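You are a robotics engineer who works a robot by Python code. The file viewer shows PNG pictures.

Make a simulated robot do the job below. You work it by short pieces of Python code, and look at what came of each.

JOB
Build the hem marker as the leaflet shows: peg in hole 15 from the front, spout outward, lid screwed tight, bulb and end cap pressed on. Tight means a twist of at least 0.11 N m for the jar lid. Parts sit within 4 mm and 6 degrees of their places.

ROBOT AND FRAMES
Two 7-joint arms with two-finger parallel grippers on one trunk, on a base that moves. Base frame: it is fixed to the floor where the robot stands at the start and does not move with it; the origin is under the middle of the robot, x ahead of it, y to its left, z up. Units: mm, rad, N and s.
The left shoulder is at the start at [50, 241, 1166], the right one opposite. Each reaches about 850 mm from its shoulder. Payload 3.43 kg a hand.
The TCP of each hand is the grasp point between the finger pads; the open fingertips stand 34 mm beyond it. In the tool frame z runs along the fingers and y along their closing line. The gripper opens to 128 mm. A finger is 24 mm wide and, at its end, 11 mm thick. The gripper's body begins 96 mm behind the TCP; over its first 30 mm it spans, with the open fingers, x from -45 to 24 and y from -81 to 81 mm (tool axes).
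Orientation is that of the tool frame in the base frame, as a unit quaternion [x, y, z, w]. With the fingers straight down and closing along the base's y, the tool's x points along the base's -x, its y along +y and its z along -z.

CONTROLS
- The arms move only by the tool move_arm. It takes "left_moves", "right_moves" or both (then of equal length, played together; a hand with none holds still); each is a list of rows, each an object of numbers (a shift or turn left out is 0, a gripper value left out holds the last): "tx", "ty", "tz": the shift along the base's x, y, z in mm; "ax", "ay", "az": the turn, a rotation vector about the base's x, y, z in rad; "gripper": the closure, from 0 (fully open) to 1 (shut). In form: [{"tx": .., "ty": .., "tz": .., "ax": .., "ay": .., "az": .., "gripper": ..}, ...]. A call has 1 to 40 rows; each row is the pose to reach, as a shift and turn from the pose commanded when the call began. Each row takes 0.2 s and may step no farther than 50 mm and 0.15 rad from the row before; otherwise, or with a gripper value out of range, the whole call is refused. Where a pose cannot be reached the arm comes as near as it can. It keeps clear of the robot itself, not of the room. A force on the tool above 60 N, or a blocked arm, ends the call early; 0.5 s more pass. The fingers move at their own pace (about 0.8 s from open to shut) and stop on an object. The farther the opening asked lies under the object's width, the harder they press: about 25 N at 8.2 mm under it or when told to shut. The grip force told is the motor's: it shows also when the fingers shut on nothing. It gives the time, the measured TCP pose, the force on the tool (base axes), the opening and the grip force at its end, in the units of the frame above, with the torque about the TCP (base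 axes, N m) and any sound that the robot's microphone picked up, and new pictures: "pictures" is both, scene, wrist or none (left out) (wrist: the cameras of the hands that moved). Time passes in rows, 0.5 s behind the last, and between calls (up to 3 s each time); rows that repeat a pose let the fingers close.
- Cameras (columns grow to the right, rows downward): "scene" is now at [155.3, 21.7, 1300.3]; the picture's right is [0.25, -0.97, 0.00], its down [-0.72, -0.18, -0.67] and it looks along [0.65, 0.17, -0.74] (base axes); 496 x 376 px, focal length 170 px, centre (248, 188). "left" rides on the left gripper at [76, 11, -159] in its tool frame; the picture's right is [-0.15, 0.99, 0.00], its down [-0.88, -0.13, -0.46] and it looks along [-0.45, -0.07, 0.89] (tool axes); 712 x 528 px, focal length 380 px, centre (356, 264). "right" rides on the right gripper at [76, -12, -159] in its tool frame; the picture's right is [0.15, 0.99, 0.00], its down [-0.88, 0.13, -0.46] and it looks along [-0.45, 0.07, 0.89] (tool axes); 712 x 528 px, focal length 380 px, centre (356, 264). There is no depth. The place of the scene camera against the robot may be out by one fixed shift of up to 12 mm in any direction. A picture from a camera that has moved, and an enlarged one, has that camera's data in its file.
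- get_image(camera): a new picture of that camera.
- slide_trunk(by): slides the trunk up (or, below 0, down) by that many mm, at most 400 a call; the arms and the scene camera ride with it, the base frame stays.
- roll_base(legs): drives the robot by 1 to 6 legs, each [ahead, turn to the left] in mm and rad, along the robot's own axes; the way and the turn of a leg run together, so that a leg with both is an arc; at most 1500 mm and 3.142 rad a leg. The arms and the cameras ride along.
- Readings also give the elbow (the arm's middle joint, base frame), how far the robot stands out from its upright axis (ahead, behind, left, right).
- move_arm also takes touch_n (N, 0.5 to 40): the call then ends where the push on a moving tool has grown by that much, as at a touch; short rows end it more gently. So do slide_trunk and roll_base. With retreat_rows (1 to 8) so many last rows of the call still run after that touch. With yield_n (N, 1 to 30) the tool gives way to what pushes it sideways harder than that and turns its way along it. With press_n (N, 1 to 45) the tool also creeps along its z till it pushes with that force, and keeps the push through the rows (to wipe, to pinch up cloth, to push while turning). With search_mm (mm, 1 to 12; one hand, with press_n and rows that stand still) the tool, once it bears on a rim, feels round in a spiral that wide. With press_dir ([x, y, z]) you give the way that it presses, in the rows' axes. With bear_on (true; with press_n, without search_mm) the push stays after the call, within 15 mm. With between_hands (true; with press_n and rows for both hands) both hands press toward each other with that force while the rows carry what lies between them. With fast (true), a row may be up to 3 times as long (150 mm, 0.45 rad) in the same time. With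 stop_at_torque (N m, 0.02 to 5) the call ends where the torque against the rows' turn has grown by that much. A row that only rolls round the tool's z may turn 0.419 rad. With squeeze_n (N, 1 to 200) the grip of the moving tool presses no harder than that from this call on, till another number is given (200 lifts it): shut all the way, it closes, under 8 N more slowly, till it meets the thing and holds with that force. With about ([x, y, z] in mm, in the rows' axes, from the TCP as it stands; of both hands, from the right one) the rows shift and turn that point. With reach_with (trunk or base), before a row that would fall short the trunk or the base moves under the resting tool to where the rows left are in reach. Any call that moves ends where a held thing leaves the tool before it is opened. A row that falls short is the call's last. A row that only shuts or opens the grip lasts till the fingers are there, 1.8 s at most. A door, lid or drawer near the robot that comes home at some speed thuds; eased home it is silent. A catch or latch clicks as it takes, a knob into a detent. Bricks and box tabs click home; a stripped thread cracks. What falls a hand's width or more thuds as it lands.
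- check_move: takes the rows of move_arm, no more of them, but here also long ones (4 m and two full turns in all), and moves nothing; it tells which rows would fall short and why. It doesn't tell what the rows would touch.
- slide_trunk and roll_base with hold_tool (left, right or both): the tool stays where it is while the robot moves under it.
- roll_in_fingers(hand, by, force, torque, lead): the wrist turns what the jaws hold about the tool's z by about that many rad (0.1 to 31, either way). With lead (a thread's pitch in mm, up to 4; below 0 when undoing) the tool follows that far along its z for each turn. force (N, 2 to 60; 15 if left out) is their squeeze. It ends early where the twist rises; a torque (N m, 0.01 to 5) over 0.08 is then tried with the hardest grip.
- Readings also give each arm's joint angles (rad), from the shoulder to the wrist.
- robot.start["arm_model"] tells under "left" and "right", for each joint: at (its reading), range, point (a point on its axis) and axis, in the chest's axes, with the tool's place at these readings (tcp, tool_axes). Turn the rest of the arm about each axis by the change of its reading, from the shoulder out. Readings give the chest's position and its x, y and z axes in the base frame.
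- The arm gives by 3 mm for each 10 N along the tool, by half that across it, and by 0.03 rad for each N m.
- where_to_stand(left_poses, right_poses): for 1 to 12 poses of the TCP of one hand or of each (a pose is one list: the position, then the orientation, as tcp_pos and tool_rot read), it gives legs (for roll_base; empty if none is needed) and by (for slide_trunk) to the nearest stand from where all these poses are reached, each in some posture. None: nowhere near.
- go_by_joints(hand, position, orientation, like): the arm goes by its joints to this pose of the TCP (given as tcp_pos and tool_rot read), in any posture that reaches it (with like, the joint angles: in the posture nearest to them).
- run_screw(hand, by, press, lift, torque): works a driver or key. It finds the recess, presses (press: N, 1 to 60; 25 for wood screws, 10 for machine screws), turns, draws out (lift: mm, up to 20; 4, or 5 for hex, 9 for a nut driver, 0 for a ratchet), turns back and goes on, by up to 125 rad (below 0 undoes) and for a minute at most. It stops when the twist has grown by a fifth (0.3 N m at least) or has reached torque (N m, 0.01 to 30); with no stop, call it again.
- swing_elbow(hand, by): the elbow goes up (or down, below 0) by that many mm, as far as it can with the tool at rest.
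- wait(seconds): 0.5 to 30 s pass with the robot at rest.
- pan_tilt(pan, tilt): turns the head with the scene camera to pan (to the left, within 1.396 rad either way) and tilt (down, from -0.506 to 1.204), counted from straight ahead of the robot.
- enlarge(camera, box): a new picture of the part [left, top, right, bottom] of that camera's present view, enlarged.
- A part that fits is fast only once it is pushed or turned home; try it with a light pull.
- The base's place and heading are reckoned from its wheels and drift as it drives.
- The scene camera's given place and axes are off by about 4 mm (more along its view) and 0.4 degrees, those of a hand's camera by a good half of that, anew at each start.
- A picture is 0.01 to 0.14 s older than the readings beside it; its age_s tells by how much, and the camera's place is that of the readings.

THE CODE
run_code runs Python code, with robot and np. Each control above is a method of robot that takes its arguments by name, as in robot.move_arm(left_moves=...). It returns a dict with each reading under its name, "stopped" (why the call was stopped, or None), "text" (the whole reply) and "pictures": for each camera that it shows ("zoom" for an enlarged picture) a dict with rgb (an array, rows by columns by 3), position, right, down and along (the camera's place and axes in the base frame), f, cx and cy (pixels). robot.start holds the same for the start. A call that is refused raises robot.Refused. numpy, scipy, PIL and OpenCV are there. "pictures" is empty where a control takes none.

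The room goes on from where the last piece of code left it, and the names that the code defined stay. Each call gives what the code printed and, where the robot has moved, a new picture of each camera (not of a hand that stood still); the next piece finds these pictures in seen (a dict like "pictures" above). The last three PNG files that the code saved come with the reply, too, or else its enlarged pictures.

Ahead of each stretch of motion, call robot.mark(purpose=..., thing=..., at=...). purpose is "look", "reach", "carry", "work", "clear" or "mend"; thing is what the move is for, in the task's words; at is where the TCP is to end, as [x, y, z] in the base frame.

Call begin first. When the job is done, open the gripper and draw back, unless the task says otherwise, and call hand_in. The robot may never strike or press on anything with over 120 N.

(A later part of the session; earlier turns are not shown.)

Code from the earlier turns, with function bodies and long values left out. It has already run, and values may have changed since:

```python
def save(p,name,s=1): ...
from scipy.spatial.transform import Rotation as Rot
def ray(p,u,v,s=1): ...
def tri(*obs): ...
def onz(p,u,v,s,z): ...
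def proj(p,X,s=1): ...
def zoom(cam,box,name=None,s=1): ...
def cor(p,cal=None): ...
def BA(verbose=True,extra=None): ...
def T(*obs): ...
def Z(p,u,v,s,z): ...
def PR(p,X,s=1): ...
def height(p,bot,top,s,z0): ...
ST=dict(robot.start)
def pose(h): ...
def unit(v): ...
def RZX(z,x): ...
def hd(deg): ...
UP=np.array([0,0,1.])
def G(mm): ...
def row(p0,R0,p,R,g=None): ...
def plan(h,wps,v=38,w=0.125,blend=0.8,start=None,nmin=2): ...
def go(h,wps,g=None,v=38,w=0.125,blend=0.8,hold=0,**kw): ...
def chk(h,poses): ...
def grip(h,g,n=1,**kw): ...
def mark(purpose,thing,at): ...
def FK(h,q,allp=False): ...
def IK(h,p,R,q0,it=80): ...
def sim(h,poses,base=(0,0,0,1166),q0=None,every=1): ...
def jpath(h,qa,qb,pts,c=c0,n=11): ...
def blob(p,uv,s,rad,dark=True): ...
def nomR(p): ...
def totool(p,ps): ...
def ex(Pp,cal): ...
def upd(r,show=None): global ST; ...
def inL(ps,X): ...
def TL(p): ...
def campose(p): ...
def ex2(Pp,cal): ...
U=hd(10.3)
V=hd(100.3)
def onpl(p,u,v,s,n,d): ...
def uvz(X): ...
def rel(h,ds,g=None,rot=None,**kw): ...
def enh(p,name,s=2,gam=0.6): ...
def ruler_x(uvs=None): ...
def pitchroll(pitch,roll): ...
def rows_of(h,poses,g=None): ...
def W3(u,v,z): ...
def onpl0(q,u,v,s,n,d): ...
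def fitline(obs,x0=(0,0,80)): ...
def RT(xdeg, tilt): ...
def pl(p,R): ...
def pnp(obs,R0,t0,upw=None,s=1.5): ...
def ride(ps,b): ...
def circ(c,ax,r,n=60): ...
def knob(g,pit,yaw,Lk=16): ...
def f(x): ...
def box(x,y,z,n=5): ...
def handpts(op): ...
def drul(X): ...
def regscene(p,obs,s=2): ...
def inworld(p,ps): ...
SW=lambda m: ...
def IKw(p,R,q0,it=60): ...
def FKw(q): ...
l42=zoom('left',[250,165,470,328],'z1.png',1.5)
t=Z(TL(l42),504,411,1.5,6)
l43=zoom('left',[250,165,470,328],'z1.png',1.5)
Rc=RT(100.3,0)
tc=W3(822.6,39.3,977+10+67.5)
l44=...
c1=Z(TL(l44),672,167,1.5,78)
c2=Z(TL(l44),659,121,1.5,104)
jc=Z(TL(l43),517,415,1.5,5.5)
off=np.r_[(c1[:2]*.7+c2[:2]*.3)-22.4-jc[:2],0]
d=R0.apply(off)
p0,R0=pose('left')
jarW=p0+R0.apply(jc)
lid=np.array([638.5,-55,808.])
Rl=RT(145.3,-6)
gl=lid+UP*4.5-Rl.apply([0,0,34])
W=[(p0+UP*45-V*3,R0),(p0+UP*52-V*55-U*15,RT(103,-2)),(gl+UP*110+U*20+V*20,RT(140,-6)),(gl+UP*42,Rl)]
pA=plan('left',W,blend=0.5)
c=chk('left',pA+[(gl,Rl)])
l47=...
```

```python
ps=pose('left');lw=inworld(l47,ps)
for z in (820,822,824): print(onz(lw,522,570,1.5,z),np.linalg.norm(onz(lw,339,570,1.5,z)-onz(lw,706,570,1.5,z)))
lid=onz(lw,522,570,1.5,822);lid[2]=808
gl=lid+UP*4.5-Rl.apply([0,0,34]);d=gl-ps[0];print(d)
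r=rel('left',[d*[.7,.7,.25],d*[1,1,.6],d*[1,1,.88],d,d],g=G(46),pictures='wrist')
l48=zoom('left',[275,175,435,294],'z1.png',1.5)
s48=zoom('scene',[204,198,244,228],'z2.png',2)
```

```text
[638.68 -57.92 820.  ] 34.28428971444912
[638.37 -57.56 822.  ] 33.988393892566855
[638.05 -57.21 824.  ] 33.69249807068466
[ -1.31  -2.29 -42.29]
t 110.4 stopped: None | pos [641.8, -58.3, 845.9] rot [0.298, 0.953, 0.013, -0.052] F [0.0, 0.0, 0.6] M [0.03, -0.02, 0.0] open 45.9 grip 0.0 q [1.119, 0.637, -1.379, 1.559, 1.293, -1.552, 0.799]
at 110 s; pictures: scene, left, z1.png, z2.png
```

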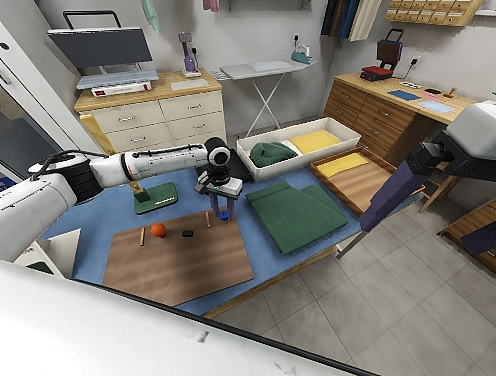

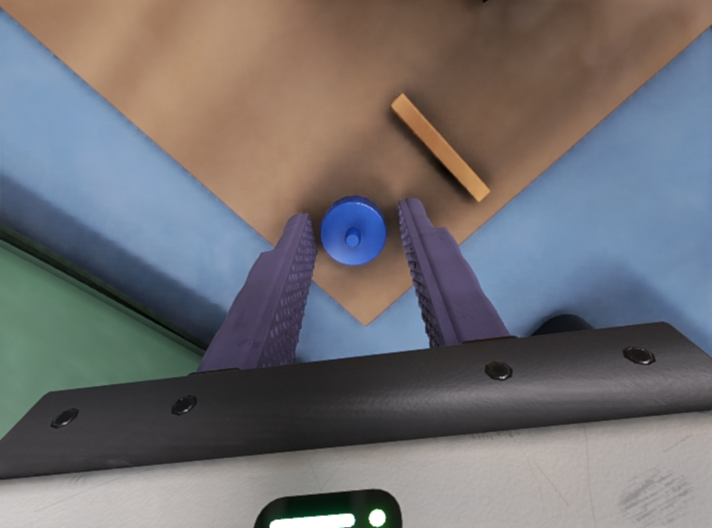

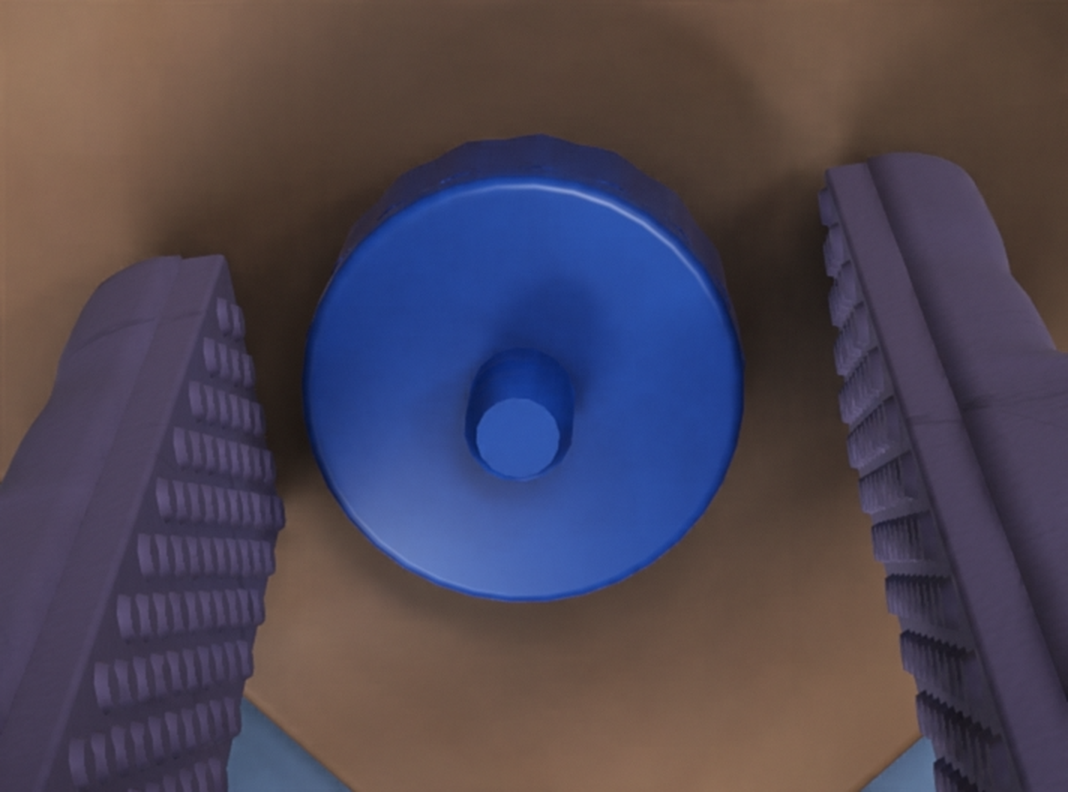

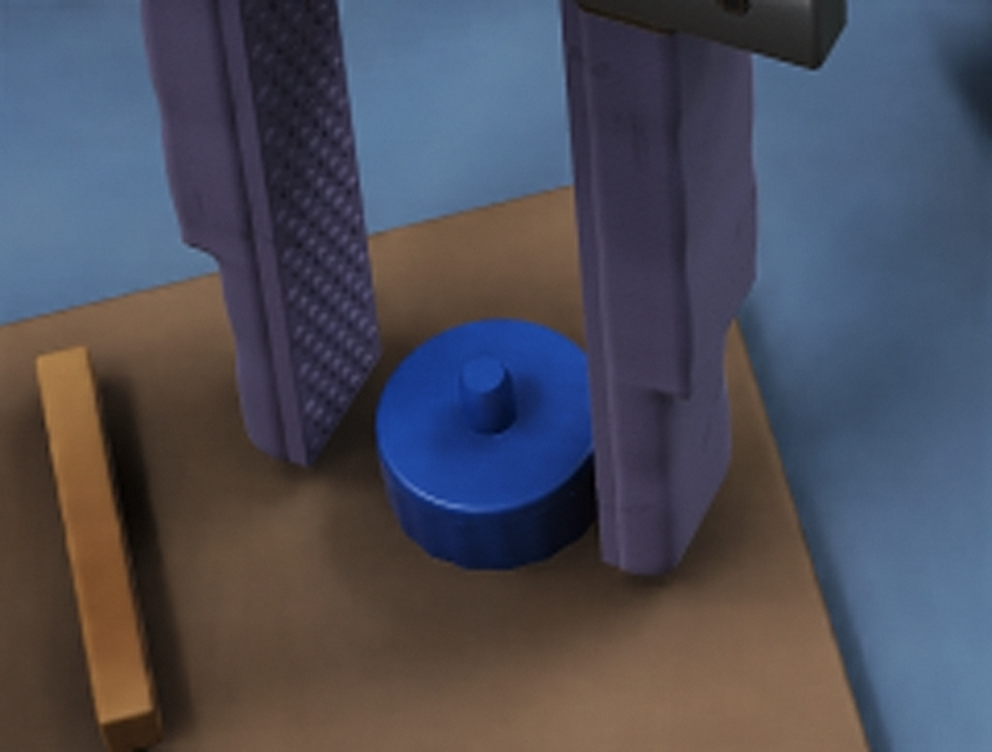

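```python
t=Z(TL(l48),524,389,1.5,24.5);print(t)
p0,R0=pose('left');d=R0.apply([0,t[1],0])
r=rel('left',[d]*4,g=1.0)
psl=pose('left');l49=zoom('left',[275,175,435,294],'z1.png',1.5)
p0,R0=psl
tl=jarW+UP*(12+4.5)-Rl.apply([0,0,34])-hd(145.3)*24
W=[(p0+UP*45,Rl),(tl-V*70-U*35+UP*8,Rl),(tl,Rl)]
pA=plan('left',W,blend=0.6)
print([(round(drul(p+R.apply(handpts(34)))),uvz(p+R.apply([0,0,38])).round()) for p,R in pA[4:]])
c=chk('left',pA+[(jarW-UP*5-RT(a,-6).apply([0,0,34]),RT(a,-6)) for a in (145,100,55)])
if 'every row' in c['text']:
    mark('carry','lid',jarW-Rl.apply([0,0,34]))
    r=go('left',W,blend=0.6,hold=1,pictures='wrist')
    l50=zoom('left',[255,125,475,288],'z2.png',1.5)
    s50=zoom('scene',[95,125,175,186],'z3.png',2)
```

```text
[ 1.26 -1.42 24.5 ]
t 111.3 stopped: None | pos [642.4, -59.2, 845.4] rot [0.298, 0.953, 0.013, -0.052] F [0.3, -0.4, 0.0] M [0.0, -0.01, 0.0] open 33.1 grip 25.1 q [1.121, 0.635, -1.379, 1.559, 1.293, -1.553, 0.801]
   > left_mean force: [-0.18, -0.07, 0.11]
   > right_mean force: [-0.22, -0.36, 0.08]
[(153, array([ 692., -122.,  926.])), (129, array([ 715., -107.,  948.])), (107, array([737., -92., 971.])), (88, array([760., -77., 993.])), (73, array([ 782.,  -62., 1015.])), (61, array([ 803.,  -42., 1031.])), (51, array([ 820.,  -15., 1033.])), (39, array([ 833.,   10., 1031.])), (34, array([ 839.,   22., 1029.]))]
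every row is in reach
t 114.3 stopped: None | pos [821.5, 167.5, 1066.2] rot [0.298, 0.953, 0.017, -0.047] F [0.2, -0.7, -0.1] M [0.01, 0.0, 0.03] open 33.1 grip 25.1 q [1.574, 0.97, -1.295, 1.108, 1.445, -1.92, 0.023]
at 114 s; pictures: scene, left, z1.png, z2.png, z3.png
```

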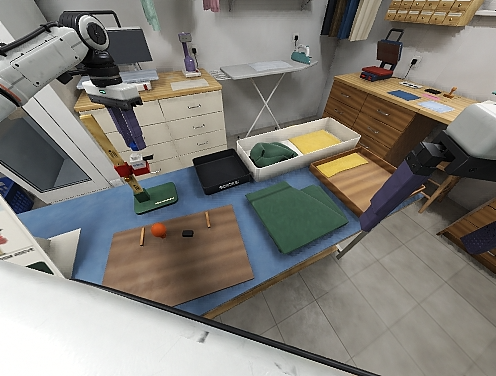

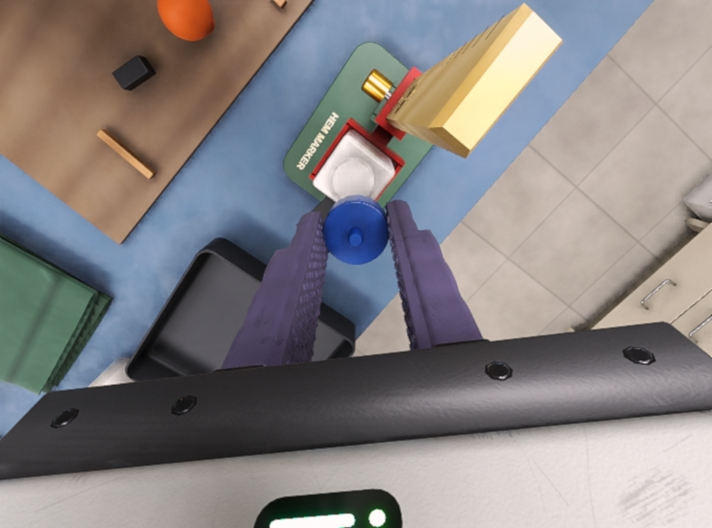

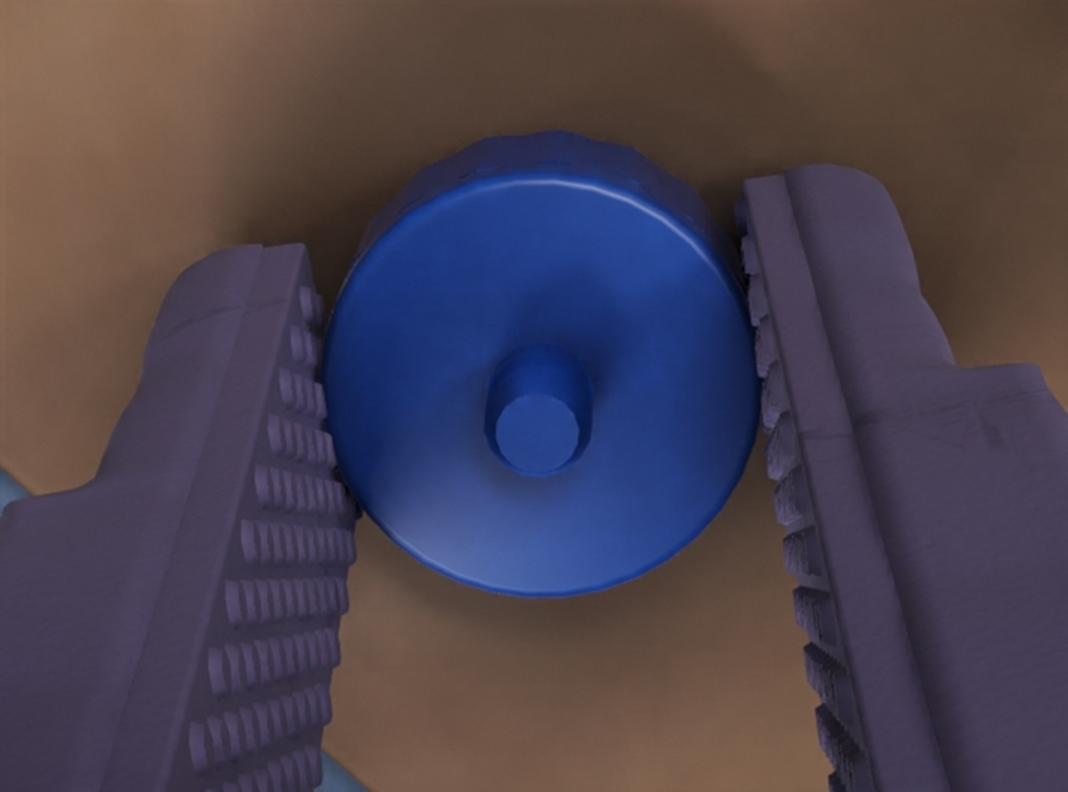

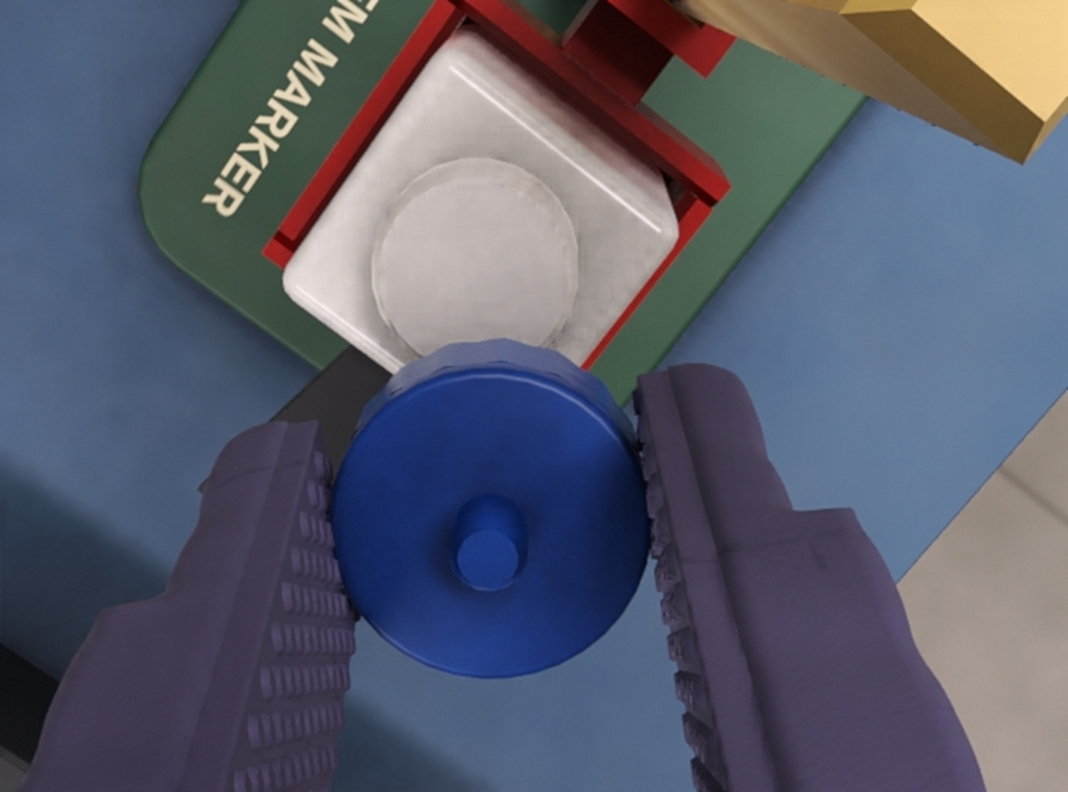

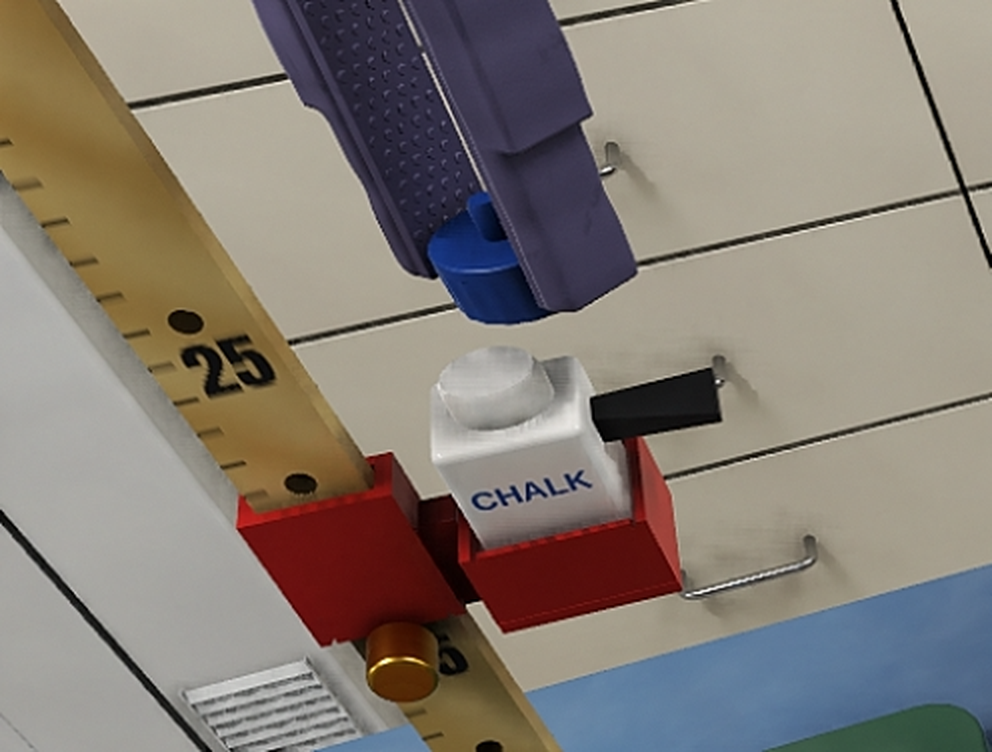

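```python
ps=pose('left');lw=inworld(l50,ps)
nk=onz(lw,475,272,1.5,1017);print(uvz(nk),np.linalg.norm(onz(lw,372,268,1.5,1013)-onz(lw,579,264,1.5,1013)))
upT=psl[1].inv().apply(UP);lt=Z(TL(l49),543,385,1.5,24.3);lb=lt-14.3*upT;print(lt,lb,upT)
lw=inworld(dict(seen['left'],cam='left'),ps);print('ruler top',[uvz(onz(lw,*uv,1,1148)) for uv in [(467,158),(417,128)]])
Rl2=Rot.align_vectors([UP],[ps[1].apply(upT)])[0]*ps[1]
tg=nk-Rl2.apply(lb)
poses=[(ps[0]+(tg+UP*6-ps[0])*f,Rl2) for f in (.3,.7,.95)]+[(tg+UP*5,Rl2)]*2
r=upd(robot.move_arm(left_moves=rows_of('left',poses)),'left')
l51=zoom('left',[265,145,445,279],'z1.png',1.5)
s51=zoom('scene',[110,140,160,178],'z2.png',2)
```

```text
[ 820.47   37.29 1017.  ] 23.914215582414535
[ 1.46  0.08 24.3 ] [-0.06  0.17 38.52] [ 0.11 -0.01 -0.99]
ruler top [array([ 826.41,   72.9 , 1148.  ]), array([ 814.48,   71.2 , 1148.  ])]
t 115.6 stopped: None | pos [805.3, 182.0, 1060.2] rot [0.298, 0.953, 0.012, -0.055] F [-0.1, -0.2, 0.0] M [0.02, 0.0, 0.05] open 33.1 grip 24.6 q [1.545, 1.044, -1.279, 1.206, 1.475, -1.929, 0.051]
at 116 s; pictures: scene, left, z1.png, z2.png
```

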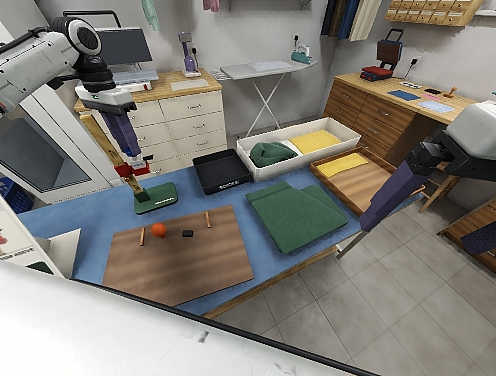

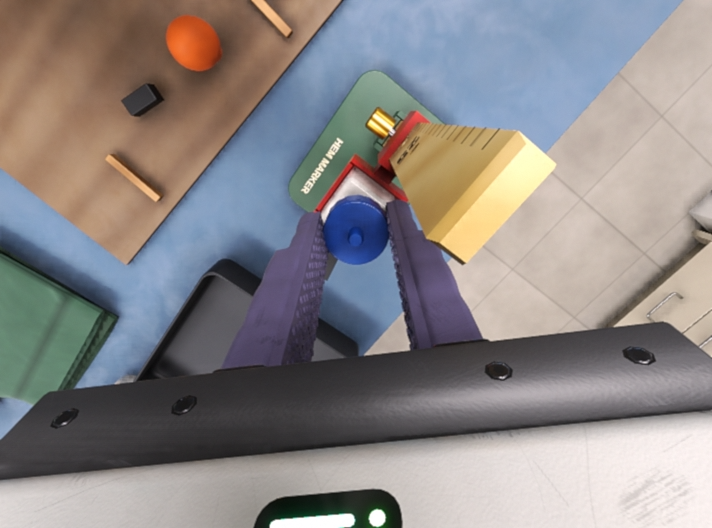

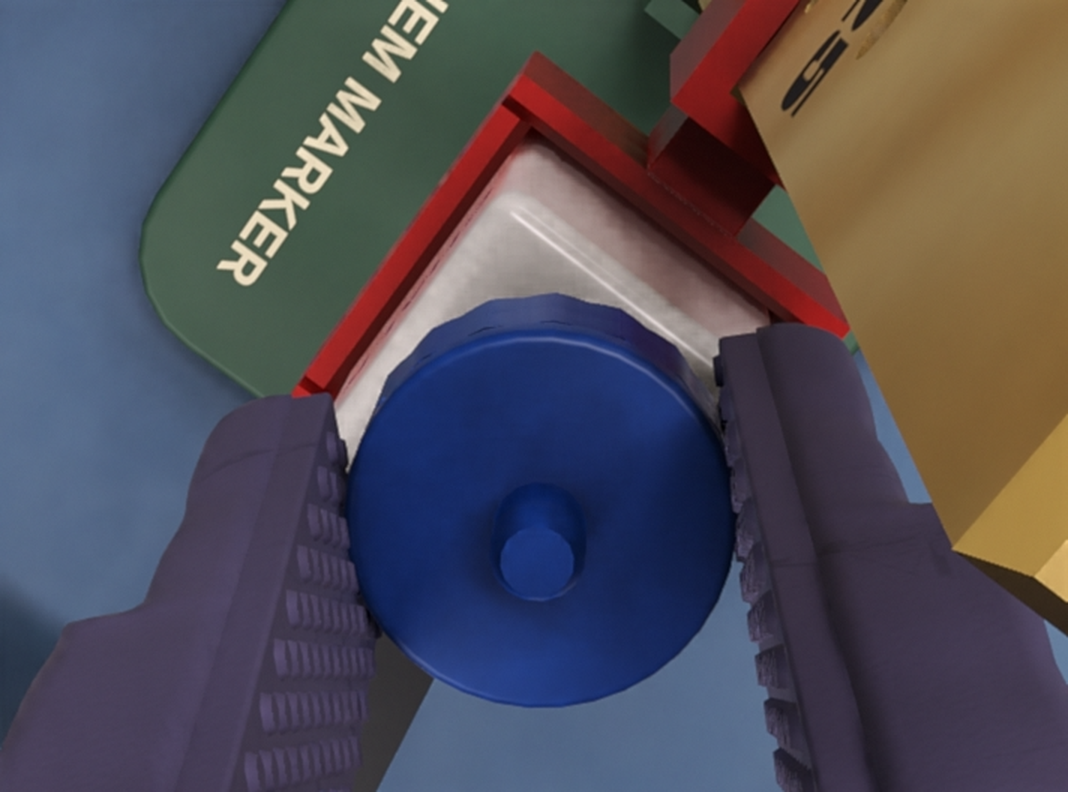

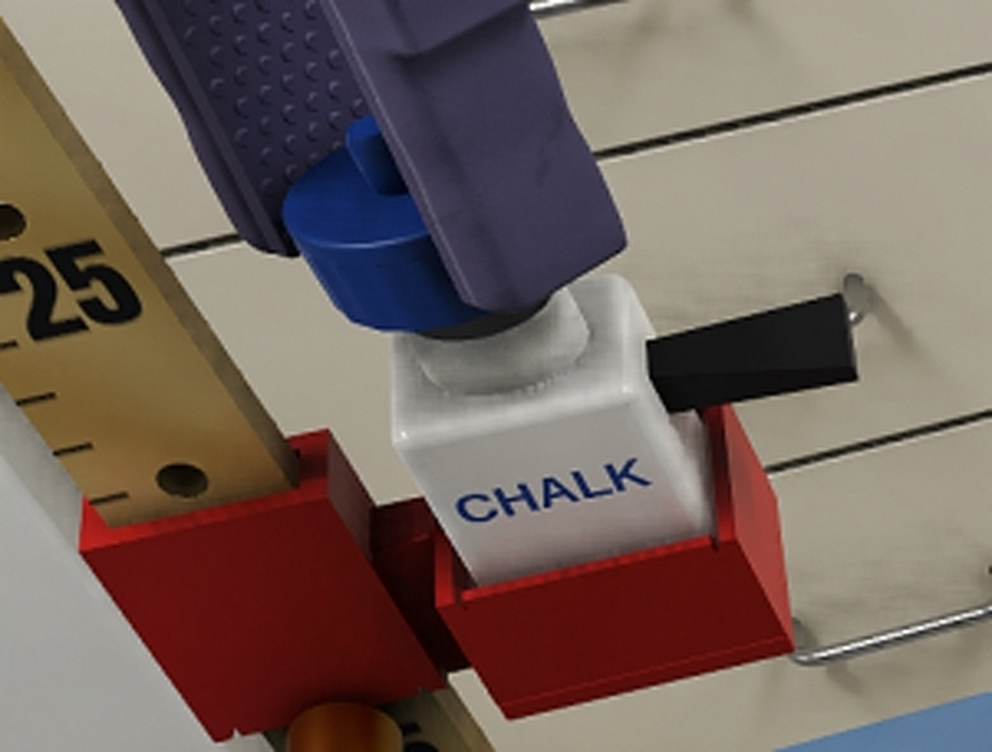

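```python
lw0=inworld(l50,ps);ps2=pose('left');lw=inworld(l51,ps2)
a=onz(lw0,260,251,1.5,977.5);b=onz(lw0,731,187,1.5,978);cc0=(a+b)/2;print(uvz(a),uvz(b),uvz(cc0),uvz(nk-cc0))
c=onz(lw,522,75,1.5,978);a2=onz(lw,291,395,1.5,977.5);print(uvz(c),uvz(a2))
cc=(c+a2)/2+U*22.4;nk2=cc+(nk-cc0);LB=ps2[0]+ps2[1].apply(lb);print(uvz(nk2),uvz(LB),uvz(nk2-LB))
d=(nk2-LB)*[1,1,0]
if np.linalg.norm(d)<3:
    r=rel('left',[d-UP*z for z in (1,3,5,7,9,11,13,15,17,19)],touch_n=4,pictures='wrist')
    ps2=pose('left');print(uvz(ps2[0]+ps2[1].apply(lb)),uvz(ST['left_ft_force']))
    l52=zoom('left',[265,145,445,279],'z1.png',1.5)
    s52=zoom('scene',[110,140,160,178],'z2.png',2)
```

```text
[798.74  16.81 977.5 ] [843.85  61.18 978.  ] [821.29  39.   977.75] [-0.82 -1.71 39.25]
[799.61  61.35 978.  ] [799.65  18.13 977.5 ]
[ 821.21   38.03 1017.  ] [ 821.71   37.93 1021.92] [-0.5   0.1  -4.92]
t 117.8 stopped: stopped in row 9 (left hand): the force on the tool changed by as much as was asked; the commanded pose now lies on the row's line, as far along as the tool got | pos [805.0, 182.5, 1049.8] rot [0.298, 0.953, 0.014, -0.054] F [0.5, 0.6, 2.0] M [0.1, -0.01, -0.03] open 33.1 grip 25.0 q [1.55, 1.058, -1.326, 1.222, 1.496, -1.892, 0.059]
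[ 821.65   38.58 1011.51] [0.6 0.5 2. ]
at 118 s; pictures: scene, left, z1.png, z2.png
```

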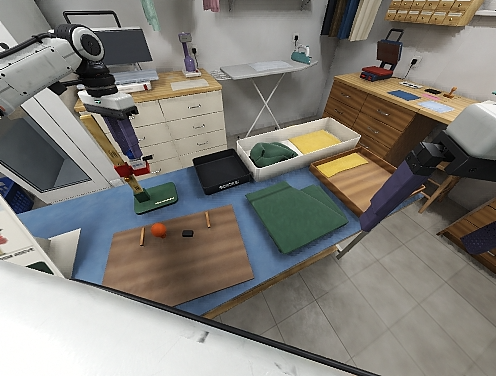

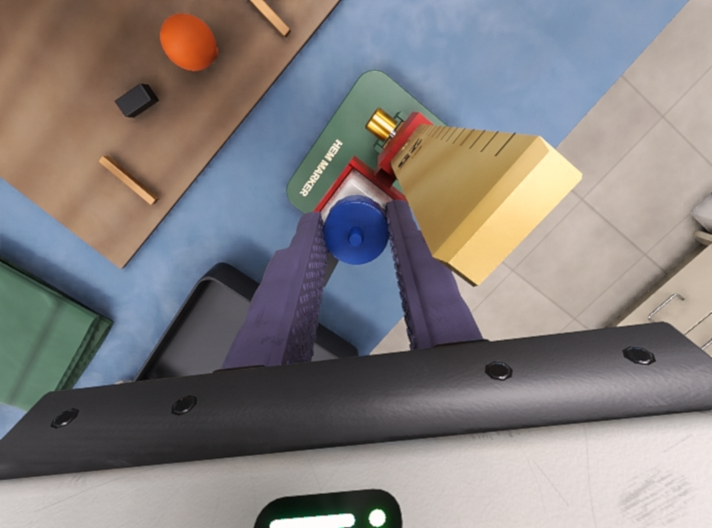

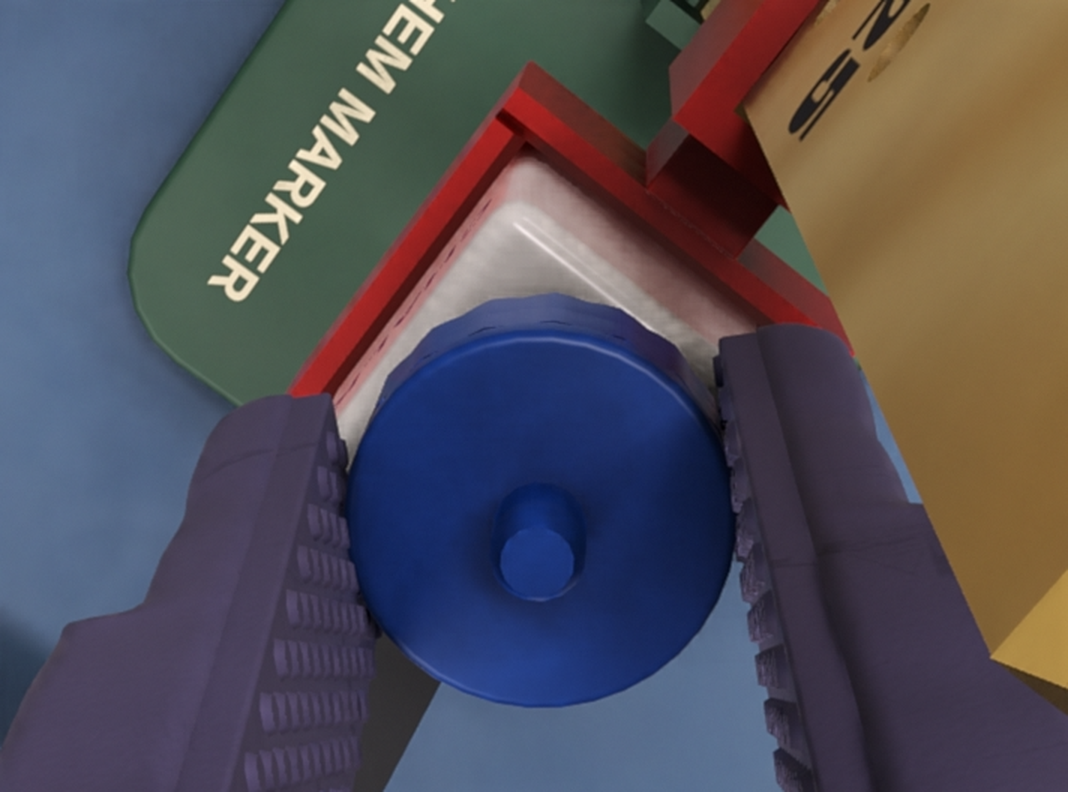

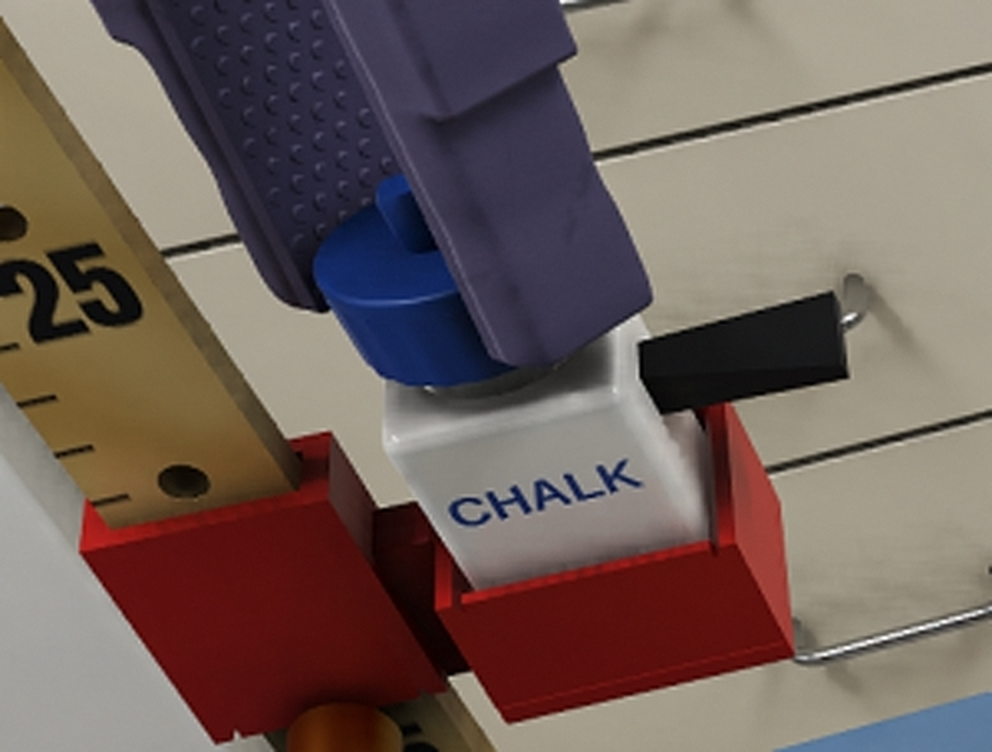

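```python
def heading(): x=pose('left')[1].apply([1,0,0]);return np.degrees(np.arctan2(x[1],x[0]))
def turn(ang,step,g=None,hold=0,**kw):
    n=int(np.ceil(abs(ang)/step));rows=[dict(az=float(ang*(i+1)/n)) for i in range(n)];rows+=[dict(rows[-1]) for _ in range(hold)]
    if g is not None:
        for o in rows:o['gripper']=g
    r=upd(robot.move_arm(left_moves=rows,about=[float(x) for x in pose('left')[1].apply(lb)],**kw),'left')
    ps=pose('left');print('   heading',round(heading(),1),'lid',uvz(ps[0]+ps[1].apply(lb)),'F',uvz(ST['left_ft_force']));return r
ps=pose('left');LB0=ps[0]+ps[1].apply(lb)
mark('work','lid',LB0-RT(55.3,-6).apply(lb))
r=turn(-np.pi/2,0.11,press_n=4,press_dir=[0,0,-1],stop_at_torque=0.14,squeeze_n=14,pictures='wrist')
l53=zoom('left',[265,145,445,279],'z1.png',1.5)
s53=zoom('scene',[105,140,205,216],'z2.png',2)
```

```text
t 121.2 stopped: None | pos [797.6, 180.6, 1049.0] rot [0.884, 0.464, 0.048, -0.029] F [0.5, -0.1, 5.2] M [0.09, -0.01, 0.01] open 33.2 grip 15.6 q [1.511, 1.145, -1.297, 1.459, 1.41, -1.817, -1.388]
   heading 55.4 lid [ 819.97   38.14 1010.72] F [ 0.47 -0.19  5.2 ]
at 121 s; pictures: scene, left, z1.png, z2.png
```

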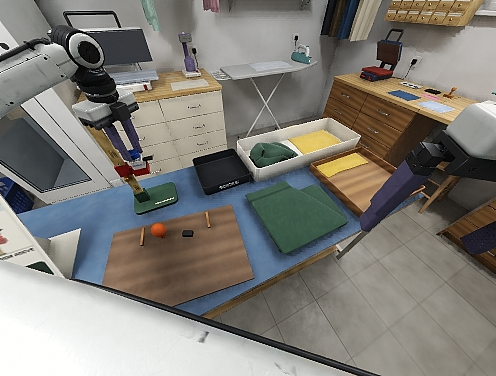

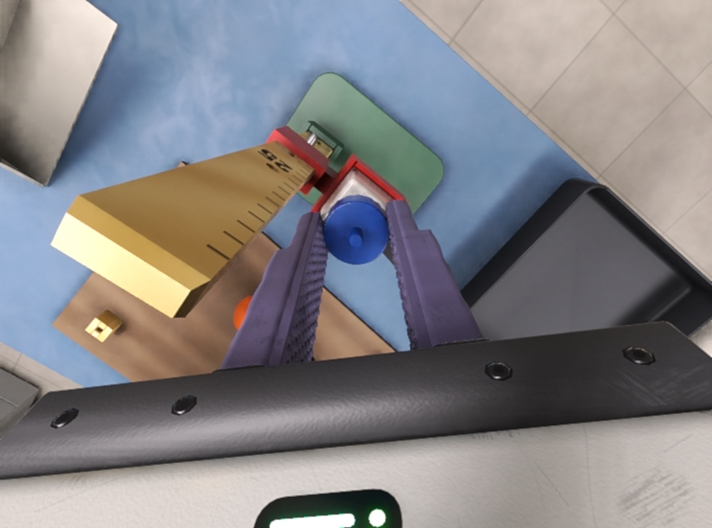

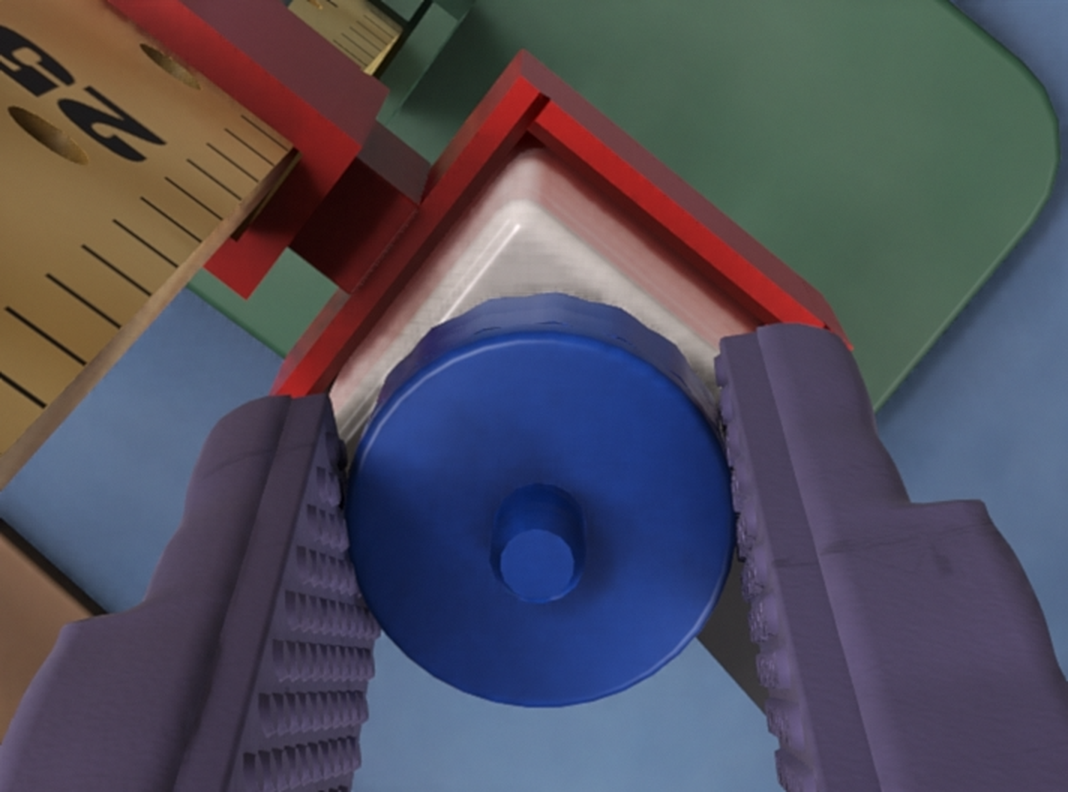

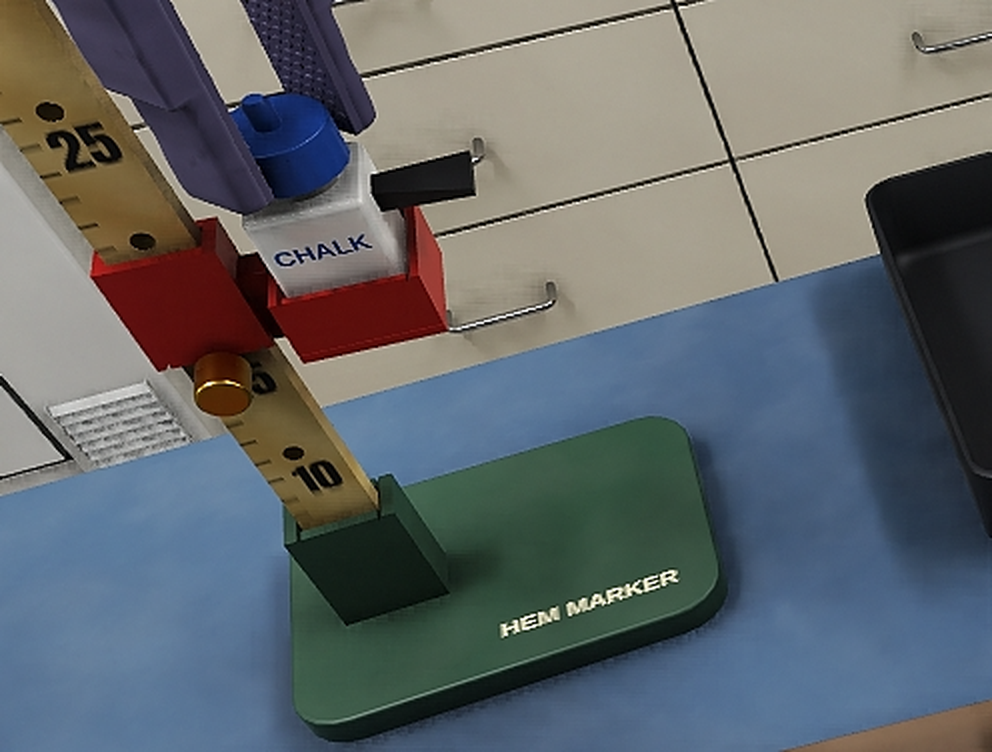

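```python
def regrip(to=145.3,dz=1.5,dxy=np.zeros(3)):
    ang=np.radians(to-heading());n=int(np.ceil(abs(ang)/0.145))
    rows=[dict(gripper=G(42))]
    for i in range(n):
        f=(i+1)/n;rows.append(dict(az=float(ang*f),tz=float(dz*min(1,3*f)),tx=float(dxy[0]*f),ty=float(dxy[1]*f),gripper=G(42)))
    rows.append(dict(rows[-1]))
    rows.append(dict(rows[-1],gripper=1.0))
    r=upd(robot.move_arm(left_moves=rows,about=[float(x) for x in pose('left')[1].apply(lb)]),'left')
    ps=pose('left');print('   heading',round(heading(),1),'lid',uvz(ps[0]+ps[1].apply(lb)),'F',uvz(ST['left_ft_force']));return r
r=regrip()
l54=zoom('left',[265,145,445,279],'z1.png',1.5)
if r['stopped'] is None and 31<ST['left_opening']<35 and np.linalg.norm(ST['left_ft_force'])<4:
    r=turn(-np.pi/2,0.09,press_n=4,press_dir=[0,0,-1],stop_at_torque=0.14,pictures='wrist')
s54=zoom('scene',[105,140,205,216],'z2.png',2)
```

```text
t 125.8 stopped: None | pos [805.0, 182.3, 1050.9] rot [0.297, 0.953, 0.013, -0.053] F [0.3, -0.4, 0.4] M [0.02, 0.02, 0.0] open 33.4 grip 12.4 q [1.487, 1.052, -1.229, 1.227, 1.452, -1.918, 0.059]
   > left_mean force: [-0.07, -0.05, 0.17]
   > right_mean force: [-0.11, -0.06, -0.04]
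   heading 145.4 lid [ 821.64   38.28 1012.6 ] F [ 0.22 -0.45  0.4 ]
t 129.9 stopped: None | pos [799.8, 179.4, 1049.4] rot [0.884, 0.465, 0.045, -0.03] F [0.0, 0.3, 3.6] M [0.1, -0.02, 0.06] open 33.5 grip 14.8 q [1.456, 1.134, -1.218, 1.45, 1.382, -1.841, -1.396]
   heading 55.5 lid [ 821.67   36.58 1011.1 ] F [0.05 0.3  3.6 ]
at 130 s; pictures: scene, z1.png, z2.png
```

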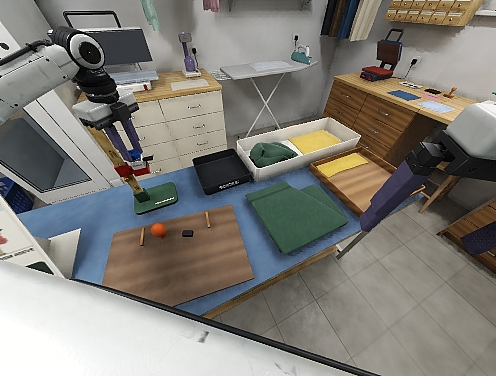

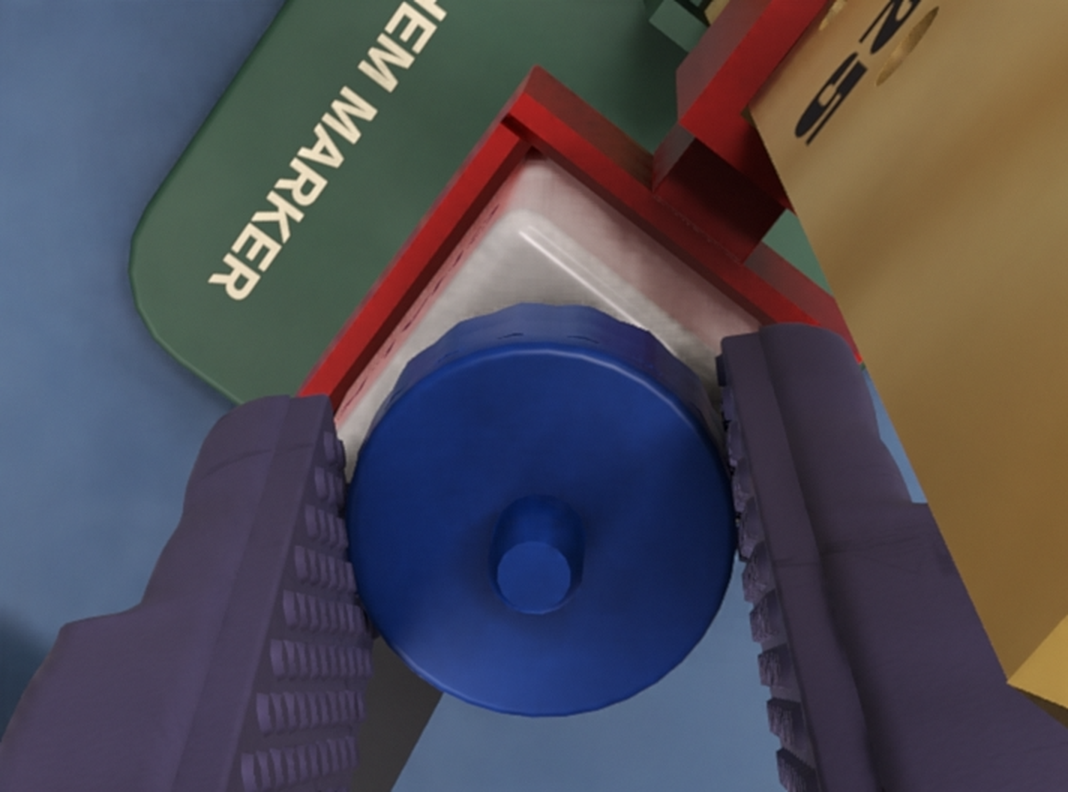

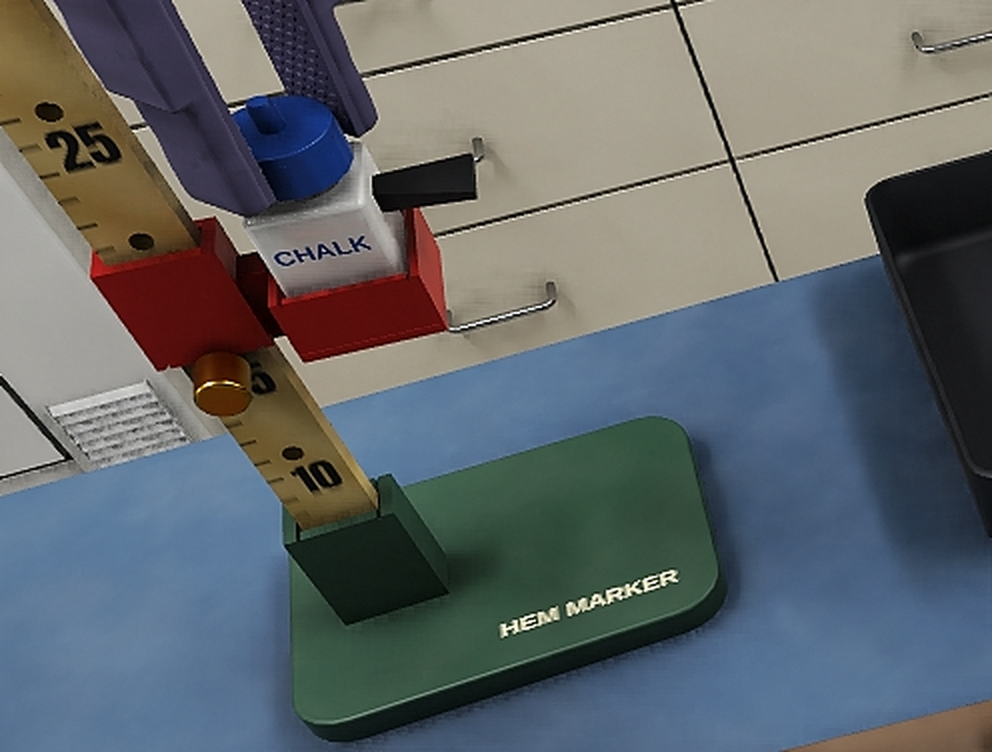

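```python
r=regrip(dz=1.0,dxy=V*0.5)
l54=zoom('left',[265,145,445,279],'z1.png',1.5)
if r['stopped'] is None and 31<ST['left_opening']<35 and np.linalg.norm(ST['left_ft_force'])<4:
    r=turn(-np.pi/2,0.07,press_n=5,press_dir=[0,0,-1],stop_at_torque=0.14,pictures='wrist')
s55=zoom('scene',[105,140,205,216],'z2.png',2)
l55=zoom('left',[265,145,445,279],'z3.png',1.5)
```

```text
t 134.1 stopped: None | pos [804.7, 182.3, 1047.0] rot [0.298, 0.953, 0.012, -0.052] F [-0.3, 0.0, -0.6] M [0.05, 0.02, 0.02] open 34.0 grip 12.4 q [1.431, 1.045, -1.15, 1.23, 1.414, -1.936, 0.052]
   > left_mean force: [-0.27, 0.14, 0.11]
   > right_mean force: [0.0, 0.05, -0.16]
   heading 145.2 lid [ 821.38   38.23 1008.69] F [-0.3   0.05 -0.6 ]
t 139.1 stopped: None | pos [798.8, 181.1, 1044.1] rot [0.885, 0.463, 0.045, -0.027] F [0.9, -0.7, 5.9] M [0.02, 0.03, 0.02] open 33.1 grip 15.3 q [1.401, 1.133, -1.155, 1.452, 1.36, -1.848, -1.407]
   heading 55.2 lid [ 821.07   38.2  1005.79] F [ 0.76 -0.85  5.9 ]
at 139 s; pictures: scene, left, z1.png, z2.png, z3.png
```

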